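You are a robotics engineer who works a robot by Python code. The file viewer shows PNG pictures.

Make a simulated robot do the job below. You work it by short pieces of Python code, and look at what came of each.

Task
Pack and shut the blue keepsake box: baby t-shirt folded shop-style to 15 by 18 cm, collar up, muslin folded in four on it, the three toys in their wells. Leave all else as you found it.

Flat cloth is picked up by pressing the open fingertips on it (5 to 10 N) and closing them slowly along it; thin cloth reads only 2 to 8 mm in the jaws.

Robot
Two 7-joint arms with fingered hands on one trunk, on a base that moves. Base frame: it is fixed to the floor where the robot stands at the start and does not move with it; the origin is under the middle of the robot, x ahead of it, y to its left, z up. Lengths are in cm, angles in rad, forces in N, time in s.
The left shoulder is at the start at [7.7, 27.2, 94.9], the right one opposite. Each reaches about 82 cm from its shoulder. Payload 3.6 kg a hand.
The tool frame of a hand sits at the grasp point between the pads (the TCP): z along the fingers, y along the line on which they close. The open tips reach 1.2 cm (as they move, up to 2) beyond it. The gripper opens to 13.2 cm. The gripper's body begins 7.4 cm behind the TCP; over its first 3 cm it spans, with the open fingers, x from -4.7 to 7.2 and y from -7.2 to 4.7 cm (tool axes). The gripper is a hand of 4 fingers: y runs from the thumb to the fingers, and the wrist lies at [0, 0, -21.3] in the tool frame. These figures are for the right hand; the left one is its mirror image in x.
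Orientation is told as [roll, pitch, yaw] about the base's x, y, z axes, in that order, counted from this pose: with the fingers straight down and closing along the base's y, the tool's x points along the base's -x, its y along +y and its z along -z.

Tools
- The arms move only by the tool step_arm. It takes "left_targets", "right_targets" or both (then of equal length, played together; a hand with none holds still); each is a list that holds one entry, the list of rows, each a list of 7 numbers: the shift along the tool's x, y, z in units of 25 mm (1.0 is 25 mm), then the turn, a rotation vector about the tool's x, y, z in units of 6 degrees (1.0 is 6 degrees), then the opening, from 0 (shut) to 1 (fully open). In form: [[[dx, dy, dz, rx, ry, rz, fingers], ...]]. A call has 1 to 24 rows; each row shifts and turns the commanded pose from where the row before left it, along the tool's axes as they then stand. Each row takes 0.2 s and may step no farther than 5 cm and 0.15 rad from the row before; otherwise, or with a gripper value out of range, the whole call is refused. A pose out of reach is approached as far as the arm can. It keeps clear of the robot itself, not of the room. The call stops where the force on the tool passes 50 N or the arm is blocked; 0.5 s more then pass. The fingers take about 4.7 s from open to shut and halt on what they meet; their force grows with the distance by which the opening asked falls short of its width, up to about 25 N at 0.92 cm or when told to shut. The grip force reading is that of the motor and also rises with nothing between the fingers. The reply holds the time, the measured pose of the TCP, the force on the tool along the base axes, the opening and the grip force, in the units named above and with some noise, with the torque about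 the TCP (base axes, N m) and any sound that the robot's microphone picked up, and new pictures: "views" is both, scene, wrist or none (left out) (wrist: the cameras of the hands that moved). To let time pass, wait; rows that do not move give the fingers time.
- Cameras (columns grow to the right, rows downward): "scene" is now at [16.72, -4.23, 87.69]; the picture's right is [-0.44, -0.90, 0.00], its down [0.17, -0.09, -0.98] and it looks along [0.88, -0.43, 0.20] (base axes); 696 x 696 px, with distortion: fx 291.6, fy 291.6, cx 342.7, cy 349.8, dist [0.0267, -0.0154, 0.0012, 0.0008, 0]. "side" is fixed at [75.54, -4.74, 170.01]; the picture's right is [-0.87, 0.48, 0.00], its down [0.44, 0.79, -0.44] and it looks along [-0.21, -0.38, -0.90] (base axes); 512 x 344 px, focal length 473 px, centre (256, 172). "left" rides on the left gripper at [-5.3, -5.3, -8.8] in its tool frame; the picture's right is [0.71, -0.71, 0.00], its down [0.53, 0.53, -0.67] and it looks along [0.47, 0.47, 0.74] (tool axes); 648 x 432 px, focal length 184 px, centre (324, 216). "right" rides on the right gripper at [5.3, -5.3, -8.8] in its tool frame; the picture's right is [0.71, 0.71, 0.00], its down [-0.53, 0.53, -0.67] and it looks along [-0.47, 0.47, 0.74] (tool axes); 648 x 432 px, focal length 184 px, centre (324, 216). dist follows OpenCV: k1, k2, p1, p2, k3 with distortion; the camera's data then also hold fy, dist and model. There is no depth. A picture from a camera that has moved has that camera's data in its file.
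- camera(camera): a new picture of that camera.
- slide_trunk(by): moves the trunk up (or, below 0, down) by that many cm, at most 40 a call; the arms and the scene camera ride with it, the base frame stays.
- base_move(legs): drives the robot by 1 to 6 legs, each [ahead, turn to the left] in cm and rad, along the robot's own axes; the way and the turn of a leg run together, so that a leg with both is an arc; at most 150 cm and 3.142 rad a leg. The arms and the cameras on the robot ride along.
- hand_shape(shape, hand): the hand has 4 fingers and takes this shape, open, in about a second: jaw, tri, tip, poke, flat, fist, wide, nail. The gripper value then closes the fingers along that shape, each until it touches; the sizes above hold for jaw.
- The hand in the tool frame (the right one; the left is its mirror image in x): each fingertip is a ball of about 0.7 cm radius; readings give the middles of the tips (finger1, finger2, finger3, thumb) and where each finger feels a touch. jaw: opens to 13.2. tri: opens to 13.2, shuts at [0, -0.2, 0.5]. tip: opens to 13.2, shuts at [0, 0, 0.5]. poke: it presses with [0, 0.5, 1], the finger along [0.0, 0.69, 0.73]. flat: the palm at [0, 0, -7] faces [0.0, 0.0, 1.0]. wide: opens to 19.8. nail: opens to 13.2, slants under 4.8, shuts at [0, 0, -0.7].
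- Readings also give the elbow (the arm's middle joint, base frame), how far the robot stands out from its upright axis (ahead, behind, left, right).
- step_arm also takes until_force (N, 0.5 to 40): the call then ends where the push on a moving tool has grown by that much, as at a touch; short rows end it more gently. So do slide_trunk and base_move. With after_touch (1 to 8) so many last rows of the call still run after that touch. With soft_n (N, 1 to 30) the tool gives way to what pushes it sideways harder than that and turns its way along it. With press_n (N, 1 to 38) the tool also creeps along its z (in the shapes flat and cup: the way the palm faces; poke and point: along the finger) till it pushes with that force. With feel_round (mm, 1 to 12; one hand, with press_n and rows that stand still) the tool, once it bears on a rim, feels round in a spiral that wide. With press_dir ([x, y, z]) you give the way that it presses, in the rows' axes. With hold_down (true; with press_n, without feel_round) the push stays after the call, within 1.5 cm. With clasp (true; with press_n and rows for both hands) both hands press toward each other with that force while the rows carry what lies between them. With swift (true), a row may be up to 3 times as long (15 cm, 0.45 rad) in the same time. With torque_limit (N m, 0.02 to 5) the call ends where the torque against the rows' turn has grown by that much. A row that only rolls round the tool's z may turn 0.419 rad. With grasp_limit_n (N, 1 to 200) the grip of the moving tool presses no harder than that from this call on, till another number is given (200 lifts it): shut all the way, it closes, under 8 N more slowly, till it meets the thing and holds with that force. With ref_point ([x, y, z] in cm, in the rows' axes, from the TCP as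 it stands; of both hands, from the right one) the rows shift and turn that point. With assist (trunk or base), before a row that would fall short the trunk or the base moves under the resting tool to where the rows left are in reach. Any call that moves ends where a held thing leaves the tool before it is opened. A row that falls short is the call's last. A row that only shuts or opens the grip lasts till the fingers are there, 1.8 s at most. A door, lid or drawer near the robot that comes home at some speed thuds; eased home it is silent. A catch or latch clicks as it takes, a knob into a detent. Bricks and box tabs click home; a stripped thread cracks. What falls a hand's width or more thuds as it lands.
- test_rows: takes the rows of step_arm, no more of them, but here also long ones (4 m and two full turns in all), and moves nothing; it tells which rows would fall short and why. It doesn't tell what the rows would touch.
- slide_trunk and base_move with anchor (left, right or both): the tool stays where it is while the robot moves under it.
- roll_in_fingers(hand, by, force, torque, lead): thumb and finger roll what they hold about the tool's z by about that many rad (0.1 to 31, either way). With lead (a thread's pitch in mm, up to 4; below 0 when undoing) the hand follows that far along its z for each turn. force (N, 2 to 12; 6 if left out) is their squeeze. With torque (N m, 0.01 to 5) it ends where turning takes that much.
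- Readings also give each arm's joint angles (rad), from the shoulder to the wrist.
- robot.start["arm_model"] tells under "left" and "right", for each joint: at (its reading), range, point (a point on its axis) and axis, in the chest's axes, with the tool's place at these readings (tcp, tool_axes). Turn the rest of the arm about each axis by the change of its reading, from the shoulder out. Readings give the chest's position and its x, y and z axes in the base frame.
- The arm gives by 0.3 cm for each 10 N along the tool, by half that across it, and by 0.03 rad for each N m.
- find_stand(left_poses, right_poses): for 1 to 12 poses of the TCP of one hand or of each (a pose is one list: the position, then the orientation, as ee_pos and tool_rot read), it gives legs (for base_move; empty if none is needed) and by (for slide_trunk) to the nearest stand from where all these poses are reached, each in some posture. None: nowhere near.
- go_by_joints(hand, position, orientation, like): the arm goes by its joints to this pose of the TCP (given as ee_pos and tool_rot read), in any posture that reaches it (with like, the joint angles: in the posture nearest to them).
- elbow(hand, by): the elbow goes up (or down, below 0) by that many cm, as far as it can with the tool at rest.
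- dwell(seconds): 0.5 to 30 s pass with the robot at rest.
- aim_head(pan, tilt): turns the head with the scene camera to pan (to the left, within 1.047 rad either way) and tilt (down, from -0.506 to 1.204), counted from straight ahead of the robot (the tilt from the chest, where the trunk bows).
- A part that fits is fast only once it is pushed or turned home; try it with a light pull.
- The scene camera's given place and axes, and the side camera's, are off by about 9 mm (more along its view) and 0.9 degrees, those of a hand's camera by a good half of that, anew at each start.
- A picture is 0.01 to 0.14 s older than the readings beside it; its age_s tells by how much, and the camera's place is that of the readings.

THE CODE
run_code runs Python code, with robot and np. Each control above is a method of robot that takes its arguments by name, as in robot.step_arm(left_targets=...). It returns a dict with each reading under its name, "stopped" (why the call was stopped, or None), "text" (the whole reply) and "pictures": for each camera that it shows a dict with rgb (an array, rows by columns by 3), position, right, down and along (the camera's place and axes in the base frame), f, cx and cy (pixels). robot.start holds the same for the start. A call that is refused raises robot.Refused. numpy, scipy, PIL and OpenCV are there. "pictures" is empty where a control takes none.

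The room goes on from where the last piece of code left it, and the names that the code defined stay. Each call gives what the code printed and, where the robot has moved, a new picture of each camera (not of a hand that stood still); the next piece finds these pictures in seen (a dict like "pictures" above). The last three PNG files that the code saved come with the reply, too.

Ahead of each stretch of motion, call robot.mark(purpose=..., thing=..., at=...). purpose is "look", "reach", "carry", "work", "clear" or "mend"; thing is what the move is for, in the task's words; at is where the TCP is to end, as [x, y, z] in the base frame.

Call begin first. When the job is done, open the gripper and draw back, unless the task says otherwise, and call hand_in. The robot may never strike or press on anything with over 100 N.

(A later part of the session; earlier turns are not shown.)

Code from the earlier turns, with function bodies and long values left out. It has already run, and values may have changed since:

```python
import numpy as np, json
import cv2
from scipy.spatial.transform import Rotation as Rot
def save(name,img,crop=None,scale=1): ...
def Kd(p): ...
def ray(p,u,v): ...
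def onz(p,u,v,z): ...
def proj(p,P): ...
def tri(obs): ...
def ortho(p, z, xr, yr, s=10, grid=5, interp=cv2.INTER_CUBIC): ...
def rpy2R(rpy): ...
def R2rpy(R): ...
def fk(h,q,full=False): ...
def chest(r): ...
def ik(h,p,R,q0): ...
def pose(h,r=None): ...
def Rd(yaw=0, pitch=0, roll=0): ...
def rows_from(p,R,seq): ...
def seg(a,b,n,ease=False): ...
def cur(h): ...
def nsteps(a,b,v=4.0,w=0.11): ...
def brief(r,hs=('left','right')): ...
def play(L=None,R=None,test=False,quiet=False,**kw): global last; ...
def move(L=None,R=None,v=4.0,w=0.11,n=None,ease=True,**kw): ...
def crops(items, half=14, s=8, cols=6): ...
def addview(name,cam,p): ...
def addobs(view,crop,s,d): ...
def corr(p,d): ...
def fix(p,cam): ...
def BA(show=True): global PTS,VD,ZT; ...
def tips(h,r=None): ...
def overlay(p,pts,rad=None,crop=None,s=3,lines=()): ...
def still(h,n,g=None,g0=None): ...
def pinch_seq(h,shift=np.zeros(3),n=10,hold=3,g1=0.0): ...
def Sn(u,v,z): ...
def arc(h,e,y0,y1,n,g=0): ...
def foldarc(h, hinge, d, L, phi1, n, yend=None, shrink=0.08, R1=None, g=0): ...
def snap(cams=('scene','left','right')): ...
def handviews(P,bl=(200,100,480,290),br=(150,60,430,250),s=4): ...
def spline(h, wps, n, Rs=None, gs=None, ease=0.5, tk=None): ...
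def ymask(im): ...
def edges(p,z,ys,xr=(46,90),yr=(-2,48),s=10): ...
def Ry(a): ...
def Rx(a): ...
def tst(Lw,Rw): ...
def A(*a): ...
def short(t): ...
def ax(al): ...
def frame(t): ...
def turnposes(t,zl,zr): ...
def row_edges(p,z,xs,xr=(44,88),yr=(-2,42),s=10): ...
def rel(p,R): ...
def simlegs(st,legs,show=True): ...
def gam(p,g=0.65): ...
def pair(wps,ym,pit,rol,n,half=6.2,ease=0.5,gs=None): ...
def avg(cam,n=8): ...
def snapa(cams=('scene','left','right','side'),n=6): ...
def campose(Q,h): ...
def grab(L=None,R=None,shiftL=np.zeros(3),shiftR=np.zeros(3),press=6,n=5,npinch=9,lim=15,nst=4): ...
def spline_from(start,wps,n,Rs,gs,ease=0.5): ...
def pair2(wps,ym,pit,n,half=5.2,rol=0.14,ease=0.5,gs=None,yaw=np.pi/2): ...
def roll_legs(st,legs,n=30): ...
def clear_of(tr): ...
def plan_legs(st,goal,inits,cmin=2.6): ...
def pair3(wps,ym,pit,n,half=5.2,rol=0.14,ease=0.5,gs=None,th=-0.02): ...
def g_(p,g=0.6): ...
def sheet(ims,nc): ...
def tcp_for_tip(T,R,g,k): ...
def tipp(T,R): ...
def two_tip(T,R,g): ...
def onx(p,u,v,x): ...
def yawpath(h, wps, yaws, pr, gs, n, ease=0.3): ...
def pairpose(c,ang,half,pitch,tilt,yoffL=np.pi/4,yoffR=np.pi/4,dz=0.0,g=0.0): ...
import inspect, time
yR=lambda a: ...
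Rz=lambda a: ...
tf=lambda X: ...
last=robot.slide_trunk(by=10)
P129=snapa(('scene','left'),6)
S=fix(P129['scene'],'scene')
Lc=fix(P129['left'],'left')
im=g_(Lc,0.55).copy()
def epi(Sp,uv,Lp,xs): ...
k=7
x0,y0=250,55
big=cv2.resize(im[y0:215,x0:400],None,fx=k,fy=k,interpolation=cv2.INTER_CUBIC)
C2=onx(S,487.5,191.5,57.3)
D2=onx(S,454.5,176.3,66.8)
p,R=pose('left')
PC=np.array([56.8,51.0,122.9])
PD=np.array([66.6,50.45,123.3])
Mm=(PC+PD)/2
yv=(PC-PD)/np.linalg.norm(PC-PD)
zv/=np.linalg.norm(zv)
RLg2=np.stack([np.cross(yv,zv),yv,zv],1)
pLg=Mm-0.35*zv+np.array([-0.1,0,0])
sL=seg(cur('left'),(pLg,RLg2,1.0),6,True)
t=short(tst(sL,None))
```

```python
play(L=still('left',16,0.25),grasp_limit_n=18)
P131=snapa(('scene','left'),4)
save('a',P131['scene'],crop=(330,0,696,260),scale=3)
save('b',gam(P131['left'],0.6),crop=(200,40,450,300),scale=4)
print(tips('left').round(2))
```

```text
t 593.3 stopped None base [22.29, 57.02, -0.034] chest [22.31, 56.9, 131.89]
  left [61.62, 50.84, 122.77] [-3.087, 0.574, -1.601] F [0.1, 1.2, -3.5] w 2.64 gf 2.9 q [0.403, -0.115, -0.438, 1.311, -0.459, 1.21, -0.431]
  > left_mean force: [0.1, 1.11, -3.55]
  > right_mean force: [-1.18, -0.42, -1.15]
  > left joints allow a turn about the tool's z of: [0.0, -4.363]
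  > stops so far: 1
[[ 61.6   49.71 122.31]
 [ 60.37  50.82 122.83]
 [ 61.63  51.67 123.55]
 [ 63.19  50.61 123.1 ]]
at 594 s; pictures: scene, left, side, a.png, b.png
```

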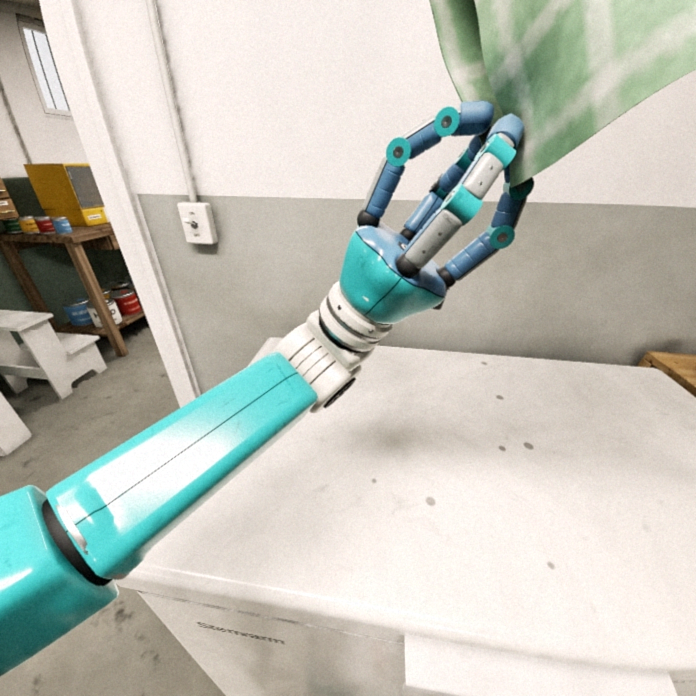

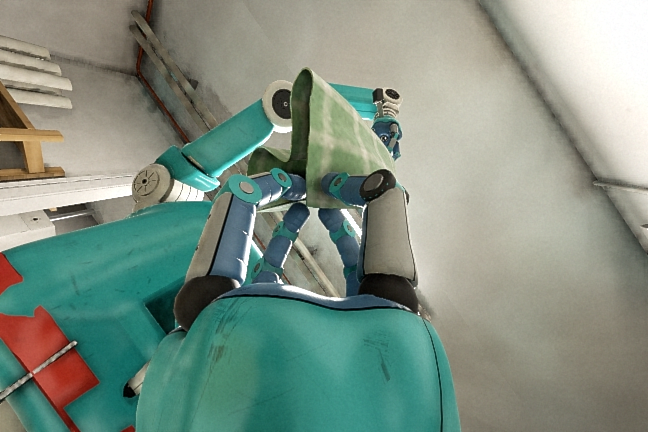

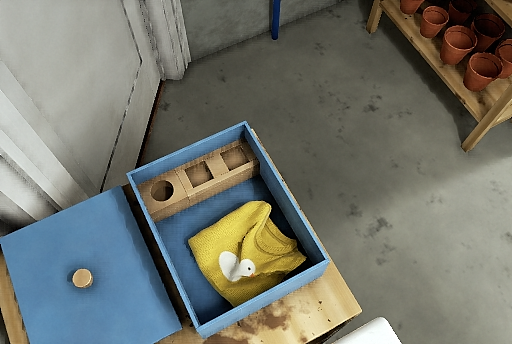

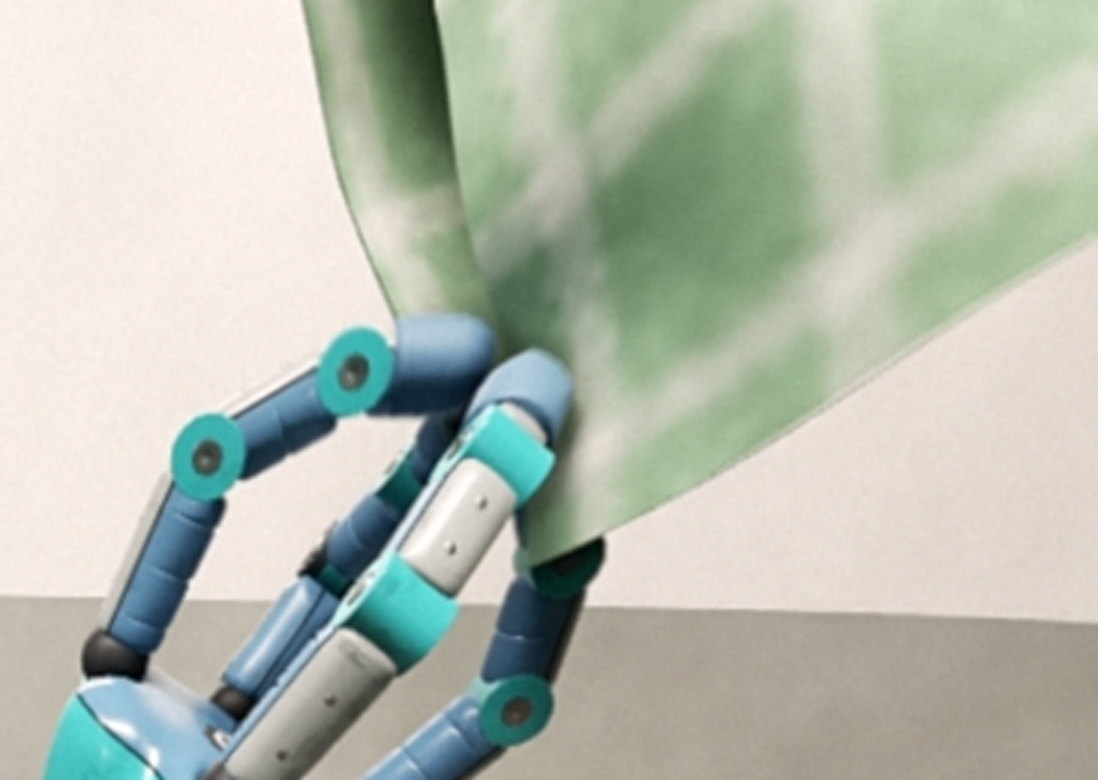

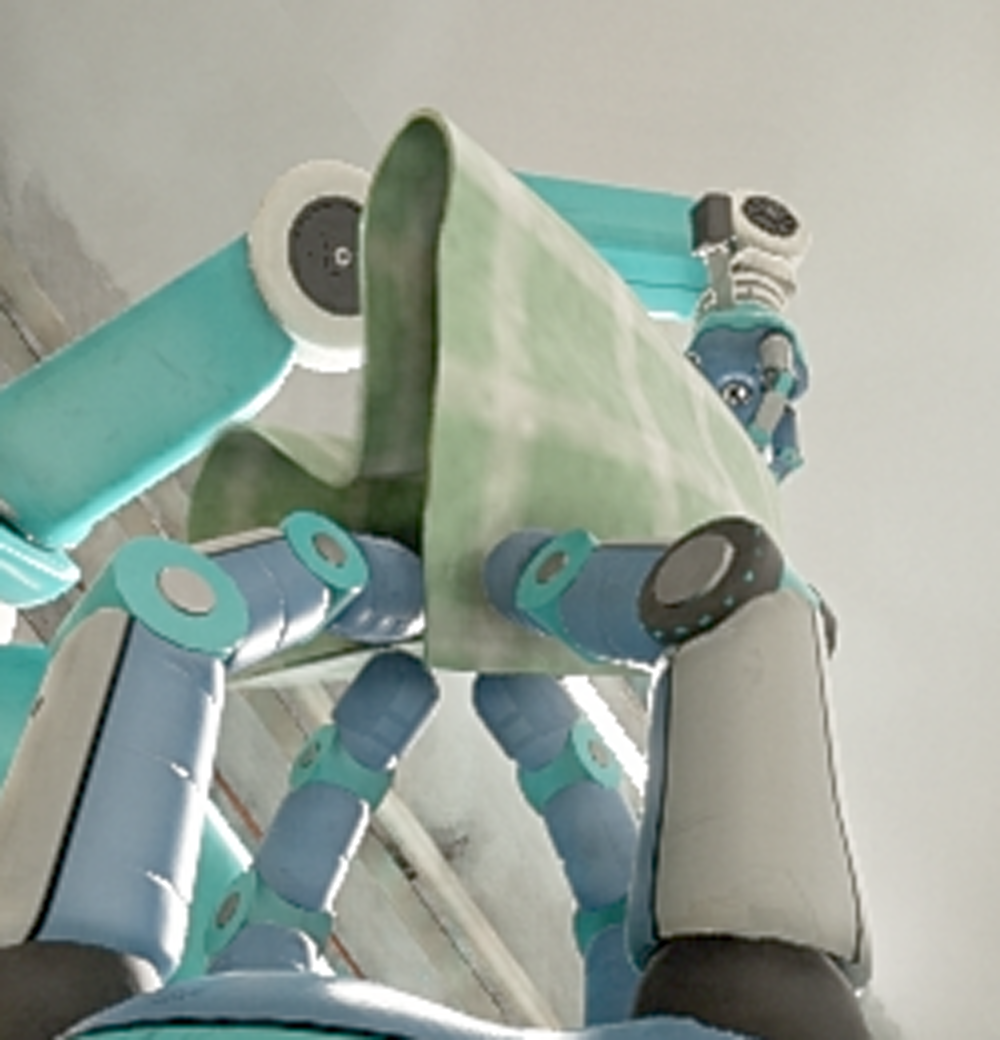

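```python
play(L=still('left',3,0.0)+[(cur('left')[0],cur('left')[1],0.0)]*2,grasp_limit_n=18)
P132=snapa(('scene','left'),4)
S=fix(P132['scene'],'scene'); Lc=fix(P132['left'],'left')
save('a',S,crop=(420,50,600,220),scale=6)
save('b',gam(Lc,0.6),crop=(235,140,385,250),scale=7)
print(last['left_fingertips']); print(tips('left').round(2)); print((proj(S,tips('left'))-[420,50])*6); print((proj(Lc,tips('left'))-[235,140])*7)
```

```text
t 596.5 stopped None base [22.29, 57.02, -0.034] chest [22.33, 56.89, 131.89]
  left [61.62, 50.84, 122.71] [-3.091, 0.576, -1.601] F [0.3, 1.0, -3.3] w 1.76 gf 17.7 q [0.4, -0.115, -0.44, 1.312, -0.461, 1.206, -0.431]
  > left_mean force: [0.33, 1.16, -3.36]
  > right_mean force: [-1.16, -0.33, -1.22]
  > left joints allow a turn about the tool's z of: [0.0, -4.363]
  > stops so far: 1
[[-0.67, -0.05, 0.07], [0.0, 0.58, 0.19], [0.52, 0.03, -0.11], [0.0, -0.92, 0.18]]
[[ 61.65  50.24 122.41]
 [ 61.03  50.77 122.84]
 [ 61.61  51.34 122.9 ]
 [ 62.53  50.69 122.9 ]]
[[487.16 563.85]
 [463.9  501.16]
 [383.26 500.3 ]
 [423.96 509.65]]
[[491.84 402.62]
 [501.38 469.64]
 [576.52 487.7 ]
 [607.43 383.76]]
at 597 s; pictures: scene, left, side, a.png, b.png
```

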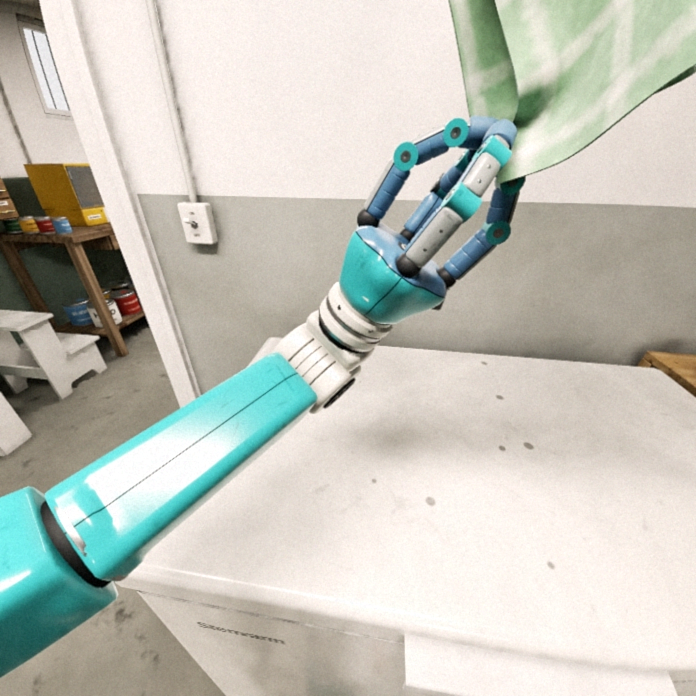

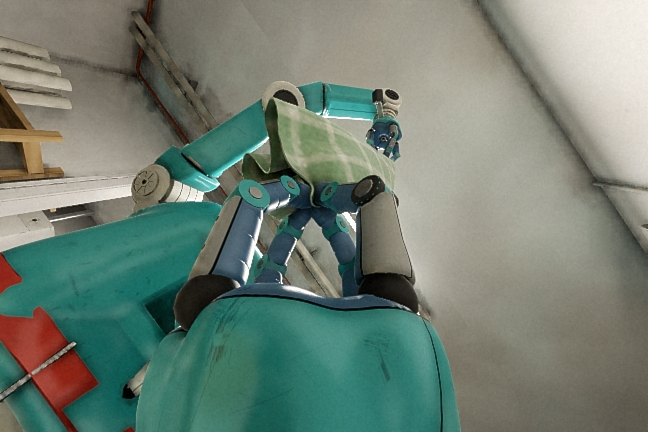

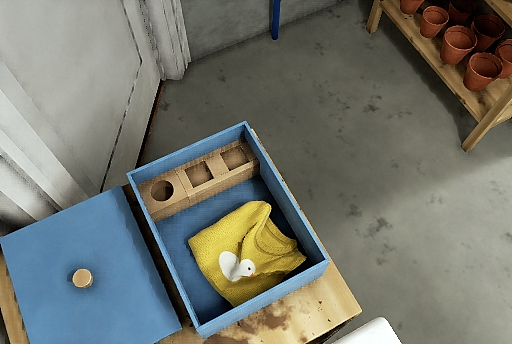

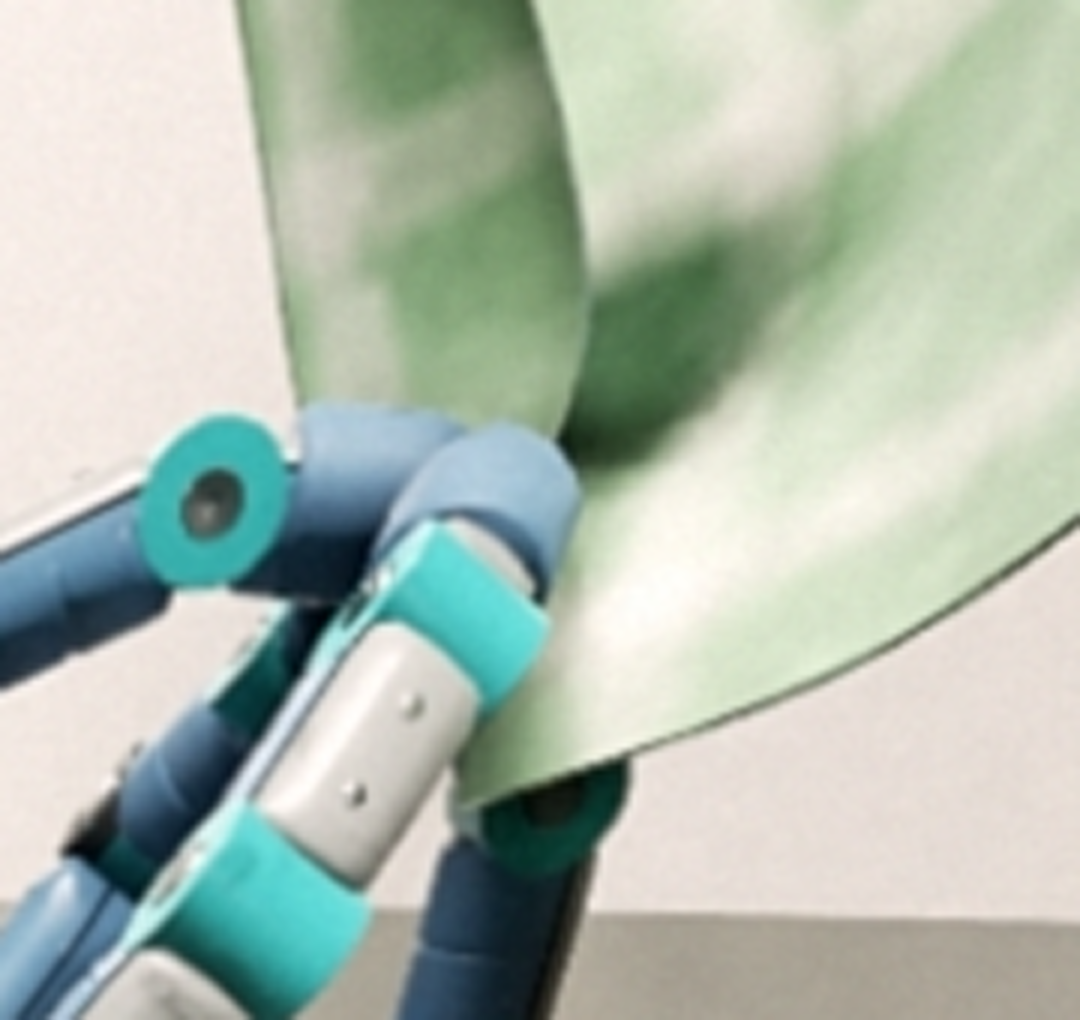

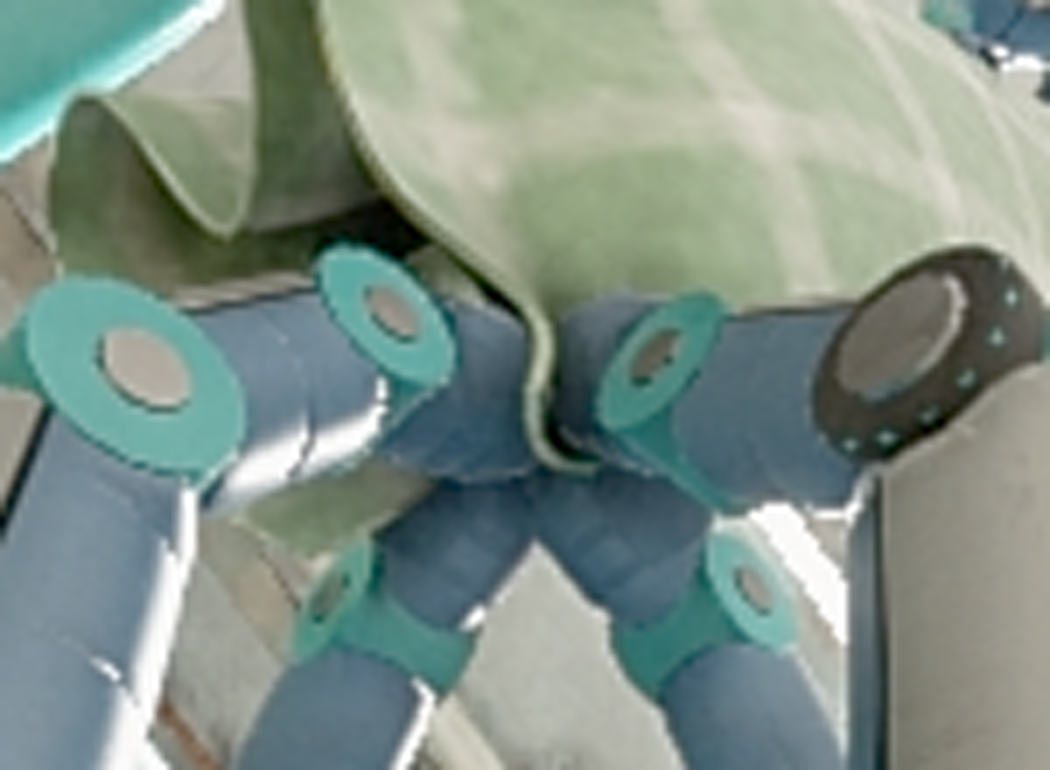

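```python
RL1=Rd(np.pi/2,0,-1.35); RR1b=Rd(np.pi/4+0.1,0,1.0)
sL=spline('left',[[61.8,55,125.0],[62,60,128]],11,Rs=[Rd(np.pi/2-0.03,0,-2.0),RL1],tk=[1,2],ease=0.4)
sR=spline('right',[[62.7,41,153],[63,32.5,142]],11,Rs=[Rz(0.2)@Rd(np.pi/4,0,0.85),RR1b],tk=[1,2],ease=0.4)
print([round(float(np.linalg.norm(a[0]-b[0])),1) for a,b in zip(sR,sL)])
t=short(tst(sL,sR)); print(t)
if t.startswith('every'):
    robot.mark(purpose='work',thing='muslin',at=[62,60,128])
    play(L=sL,R=sR)
    P133=snapa(('scene','left','right'),4)
    save('a',P133['scene'],crop=(200,0,696,330),scale=2.5)
    save('b',gam(P133['left'],0.6),crop=(190,20,470,280),scale=4)
    save('c',gam(P133['right'],0.7),crop=(150,0,500,280),scale=3)
    print(last['left_fingertips'],last['left_elbow'])
```

```text
[34.0, 33.5, 32.9, 32.2, 31.5, 31.1, 30.6, 30.3, 30.2, 30.4, 30.9]
every row is in reach
t 603.9 stopped None base [22.28, 57.02, -0.034] chest [22.31, 56.89, 131.88]
  left [61.93, 60.02, 128.0] [-0.004, 1.355, 1.572] F [-0.4, 0.4, -3.6] w 1.6 gf 18.4 q [1.072, 1.103, -0.941, 2.098, -0.808, 0.475, 0.726]
  right [63.01, 32.51, 142.01] [0.773, -0.709, 0.593] F [-0.8, 0.2, -1.0] w 1.38 gf 18.0 q [1.312, 1.363, -0.674, 1.641, -0.604, 1.414, 1.447]
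  > left joints allow a turn about the tool's z of: [4.014, -4.014]
  > right joints allow a turn about the tool's z of: [1.745, -4.887]
  > stops so far: 1
[[-0.6, -0.01, 0.1], [-0.02, 0.62, 0.06], [0.52, 0.03, -0.11], [0.0, -0.92, 0.18]] [48.98, 106.71, 129.89]
at 604 s; pictures: scene, right, left, side, a.png, b.png, c.png
```

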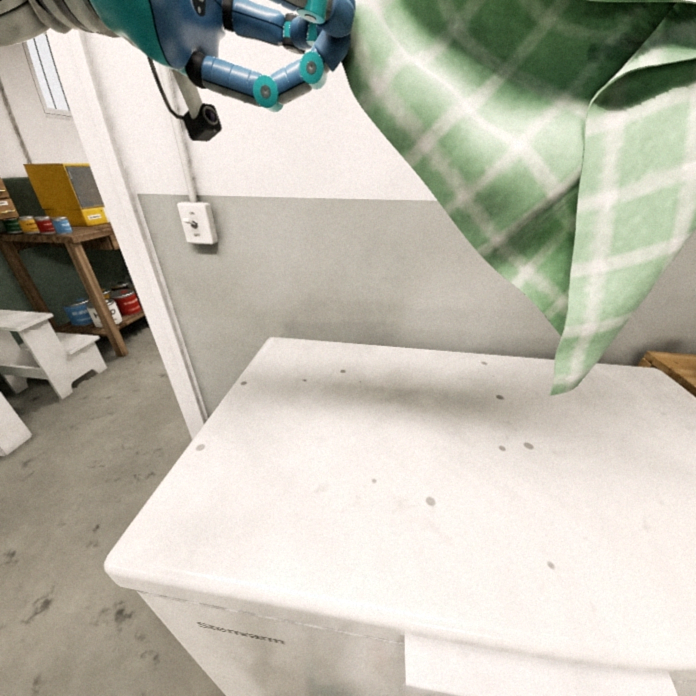

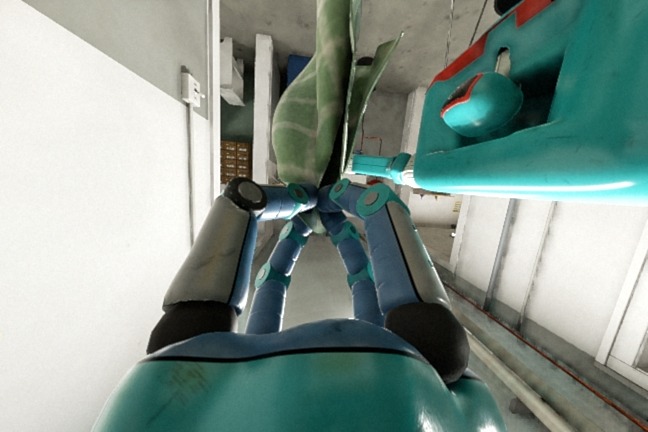

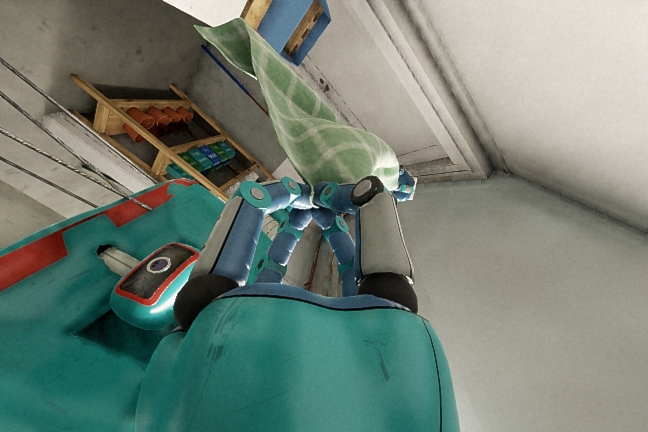

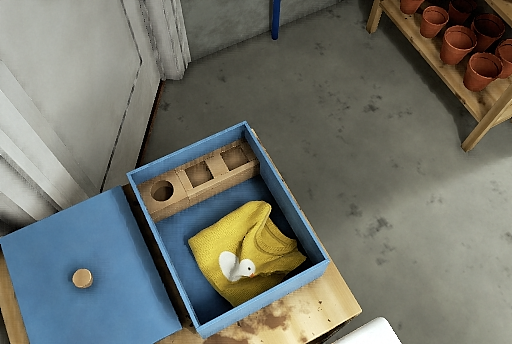

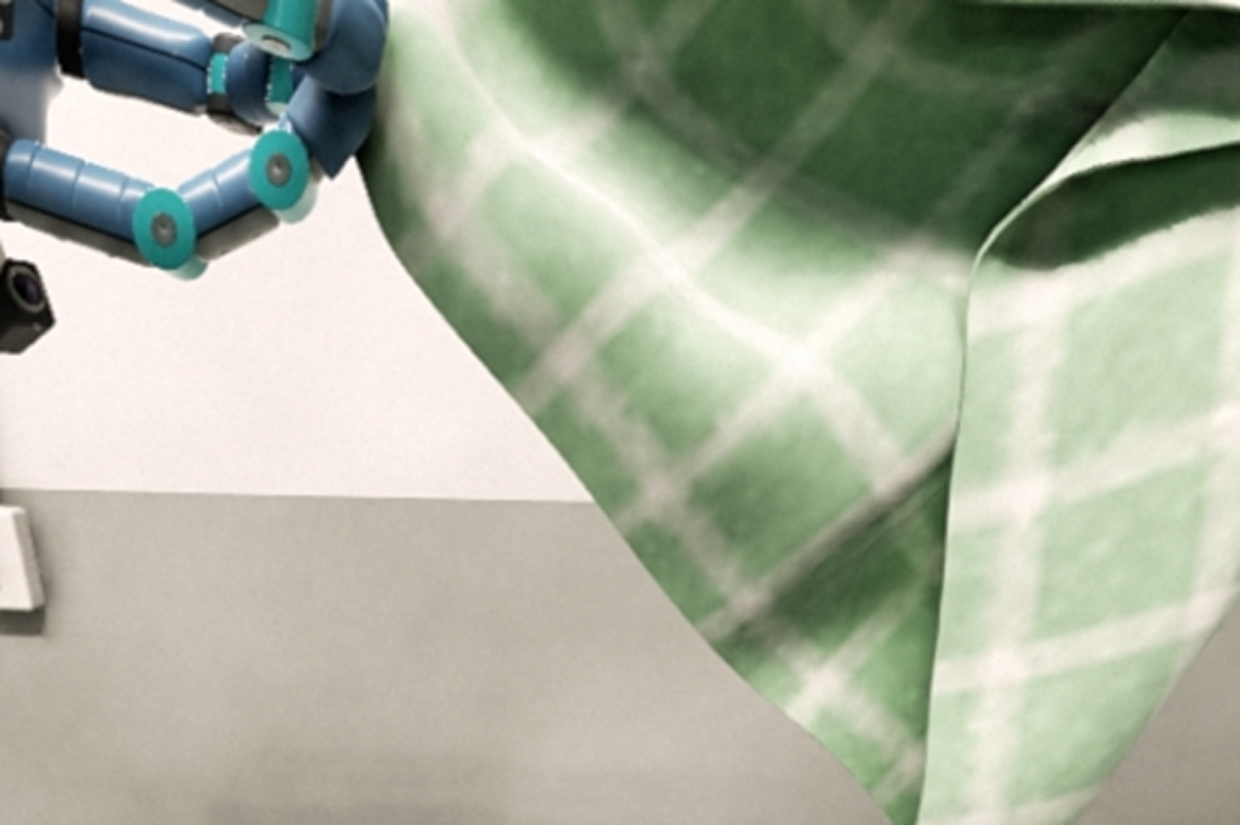

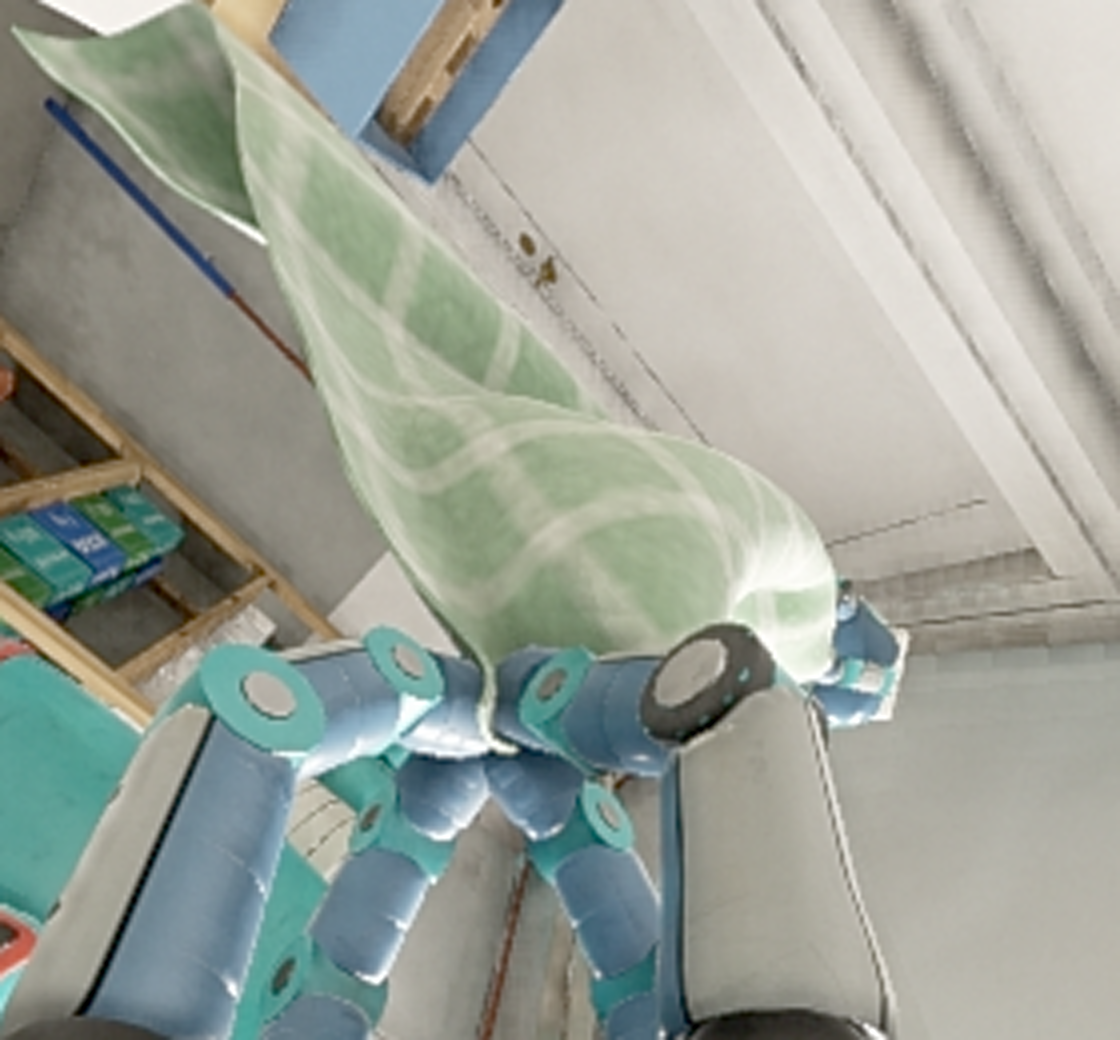

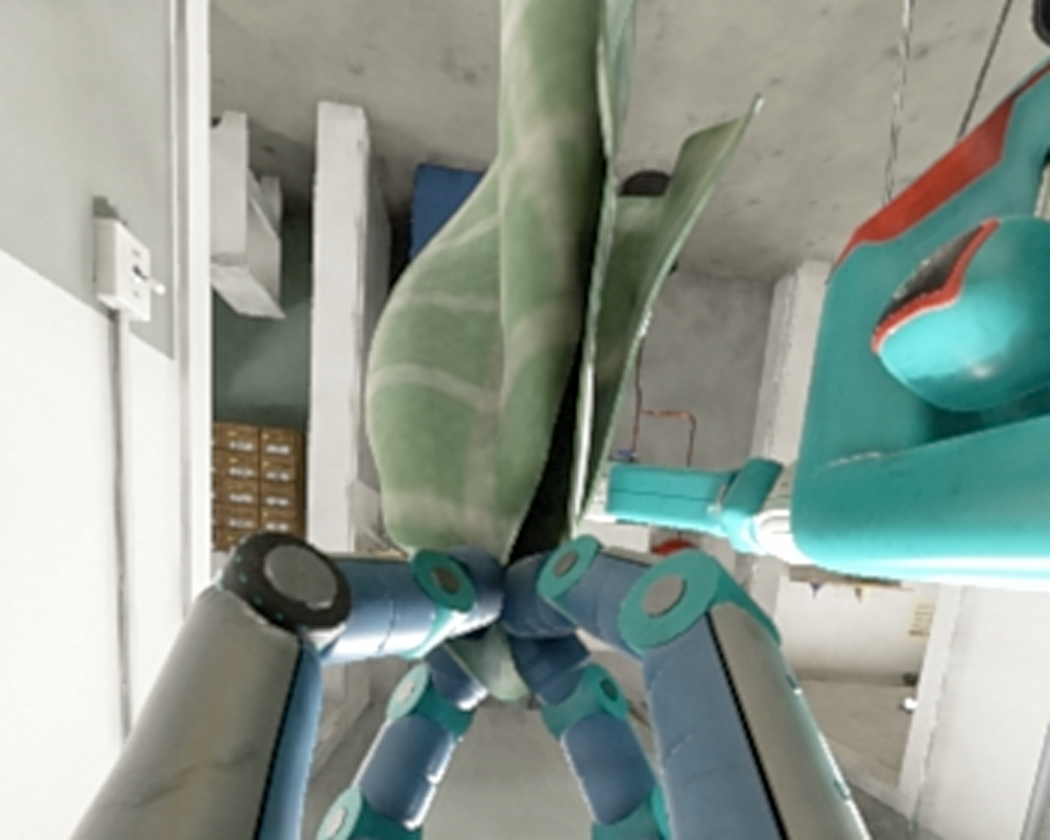

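```python
RL2=Rd(np.pi/2,-0.1,-0.2); RR2=Rd(np.pi/4,0,1.3)
sL=spline('left',[[62.5,60.5,133],[63,60,137]],12,Rs=[Rd(np.pi/2,-0.05,-0.8),RL2],tk=[1,2],ease=0.4)
sR=spline('right',[[63.5,33,126],[64,42,110]],12,Rs=[Rd(np.pi/4,0,1.2),RR2],tk=[1,2],ease=0.4)
print([round(float(np.linalg.norm(a[0]-b[0])),1) for a,b in zip(sR,sL)])
e=sR[-1][0]
sR+=[(e,RR2,0.15),(e,RR2,0.3),(e+[0,-0.5,0],RR2,0.4),(e+[0,-2,-0.3],RR2,0.45),(e+[0,-4.5,-1],RR2,0.45),(e+[0,-7,-1.7],RR2,0.45),(e+[0,-8,-2],RR2,0.45)]
sL+=[sL[-1]]*7
t=short(tst(sL,sR)); print(t)
if t.startswith('every'):
    robot.mark(purpose='mend',thing='muslin',at=[63,60,137])
    play(L=sL,R=sR)
    time.sleep(2)
    P134=snapa(('scene','left','right'),4)
    save('a',P134['scene'],crop=(150,0,696,520),scale=2)
    save('b',gam(P134['left'],0.7),crop=(190,20,470,280),scale=4)
    save('c',gam(P134['right'],0.7),scale=2)
    print(last['left_fingertips'],last['left_elbow'])
```

```text
[30.0, 29.0, 28.2, 27.8, 27.8, 28.4, 29.1, 29.6, 30.1, 30.8, 31.6, 32.5]
every row is in reach
t 613.1 stopped None base [22.29, 57.02, -0.034] chest [22.31, 56.9, 131.88]
  left [63.02, 59.91, 137.05] [-0.098, 0.194, 1.544] F [0.0, -0.2, -1.3] w 1.58 gf 18.2 q [2.087, 0.806, -1.349, 1.614, -1.014, 1.487, 1.312]
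  right [64.02, 33.99, 108.01] [1.199, -0.752, 0.257] F [-0.9, 0.3, -0.4] w 5.8 gf 0.0 q [0.55, 1.072, -0.764, 1.588, -0.609, 1.07, 0.728]
  > left joints allow a turn about the tool's z of: [4.363, -2.443]
  > right joints allow a turn about the tool's z of: [3.316, -4.014]
  > stops so far: 1
[[-0.6, -0.01, 0.1], [-0.02, 0.62, 0.06], [0.52, 0.04, 0.1], [0.0, -0.92, 0.18]] [51.79, 90.99, 152.61]
at 615 s; pictures: scene, right, left, side, a.png, b.png, c.png
```

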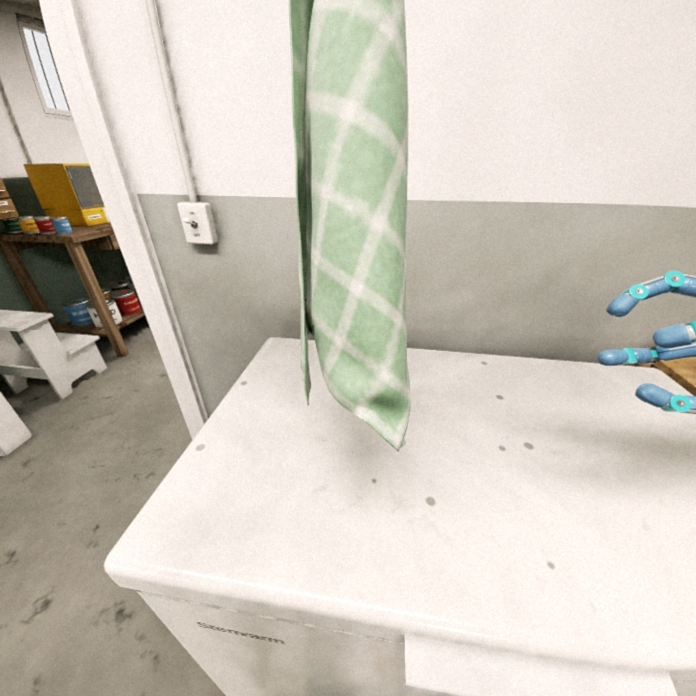

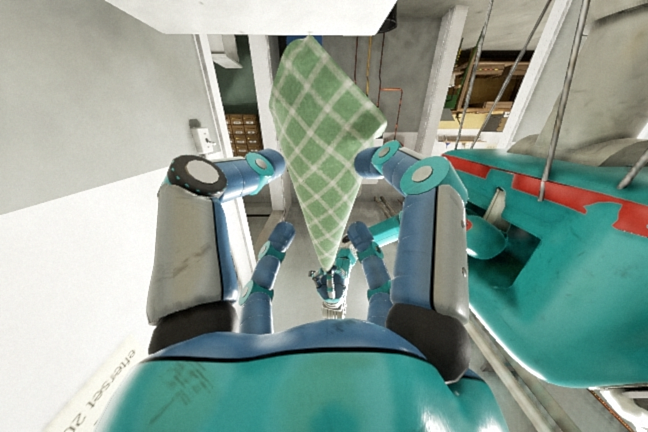

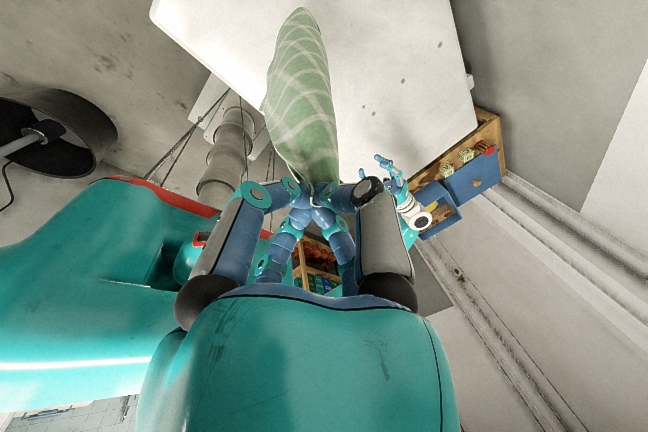

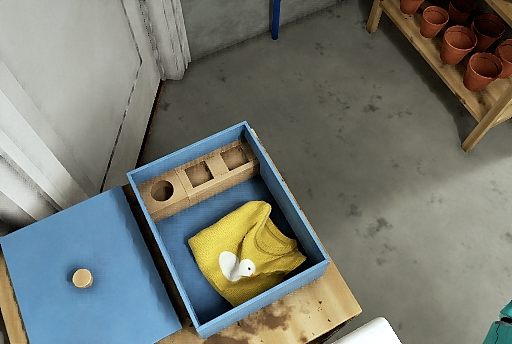

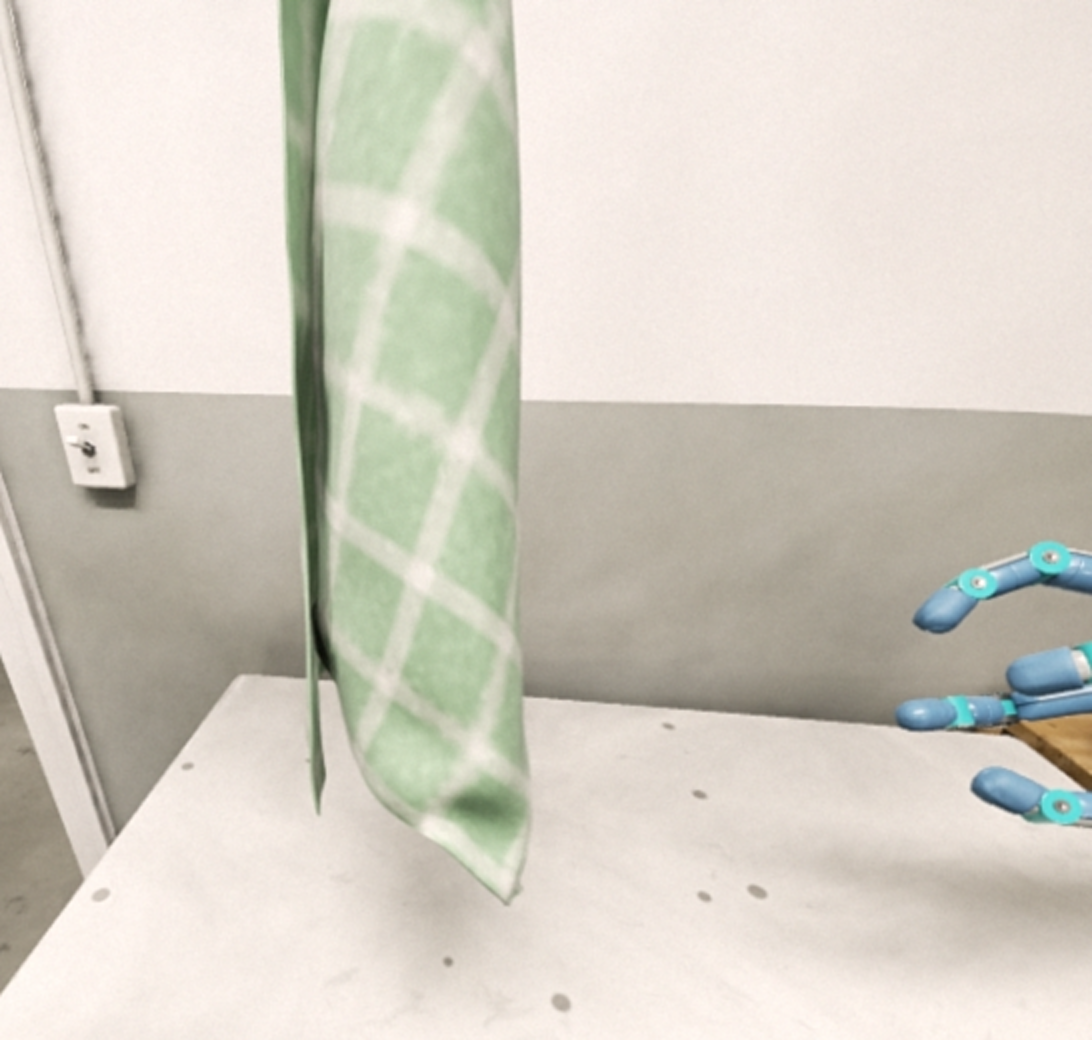

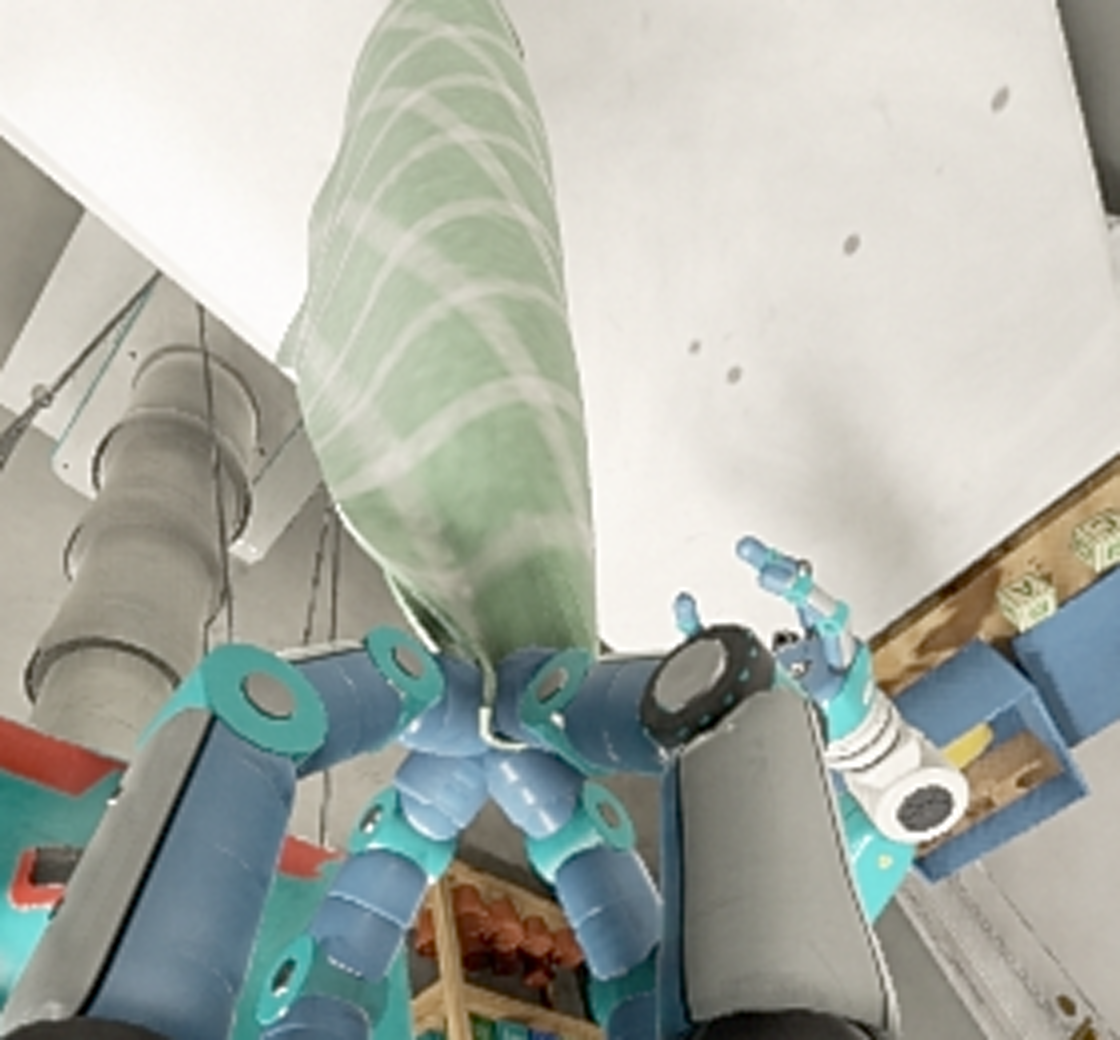

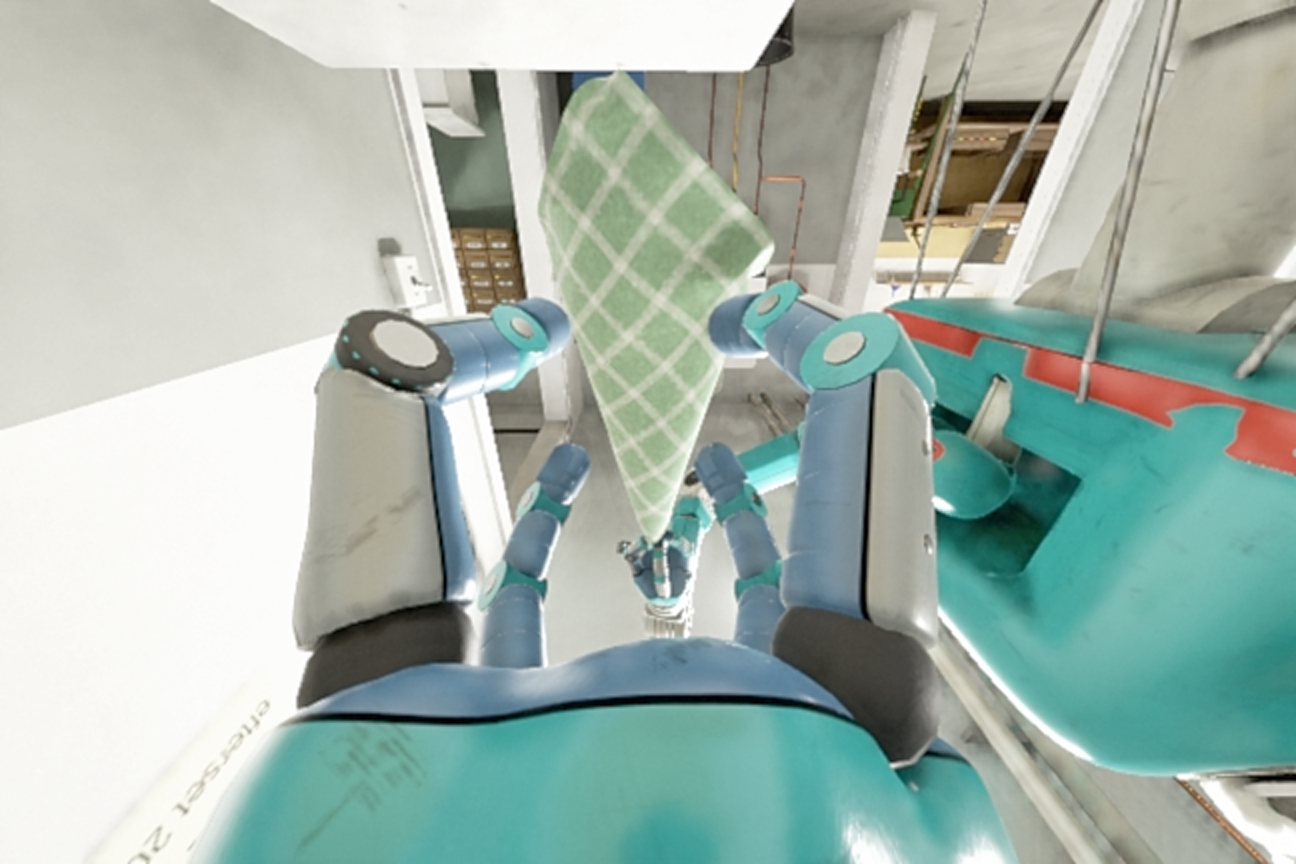

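```python
RL3=Rd(np.pi/2+1.45,-0.1,-0.2)
sL=seg(cur('left'),(np.array([65,60,138.]),RL3,0.0),15,True)
sR=seg(cur('right'),(np.array([62,42,106.5]),Rd(np.pi/4,0,1.5),0.45),15,True)
rows=np.array(rows_from(*pose('left'),sL)); print(np.linalg.norm(rows[:,3:6],axis=1).max()*np.pi/30)
t=short(tst(sL,sR)); print(t)
if t.startswith('every'):
    robot.mark(purpose='reach',thing='muslin',at=[62,42,106.5])
    play(L=sL,R=sR)
    time.sleep(2.5)
    P135=snapa(('scene','left','right'),4)
    save('a',P135['scene'],crop=(150,0,696,520),scale=2)
    save('c',gam(P135['right'],0.9),scale=2)
    print(last['left_fingertips'],last['right_elbow'])
```

```text
0.12470833603416591
every row is in reach
t 620.8 stopped None base [22.29, 57.02, -0.034] chest [22.31, 56.89, 131.89]
  left [65.05, 60.04, 137.97] [0.186, 0.122, 3.03] F [0.0, -0.2, -1.1] w 1.52 gf 18.8 q [2.253, 0.799, -1.611, 1.52, -0.85, 1.379, 2.609]
  right [61.98, 42.07, 106.51] [1.468, -0.782, 0.073] F [-0.7, -0.1, -0.3] w 5.8 gf 0.0 q [0.469, 0.878, -0.775, 1.63, -0.583, 0.955, 0.642]
  > left joints allow a turn about the tool's z of: [5.76, -1.047]
  > right joints allow a turn about the tool's z of: [3.491, -4.014]
  > stops so far: 1
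[[-0.6, -0.01, 0.1], [0.03, 0.74, 0.08], [0.52, -0.03, 0.04], [0.0, -0.92, 0.18]] [37.5, 6.61, 114.41]
at 622 s; pictures: scene, right, left, side, a.png, c.png
```

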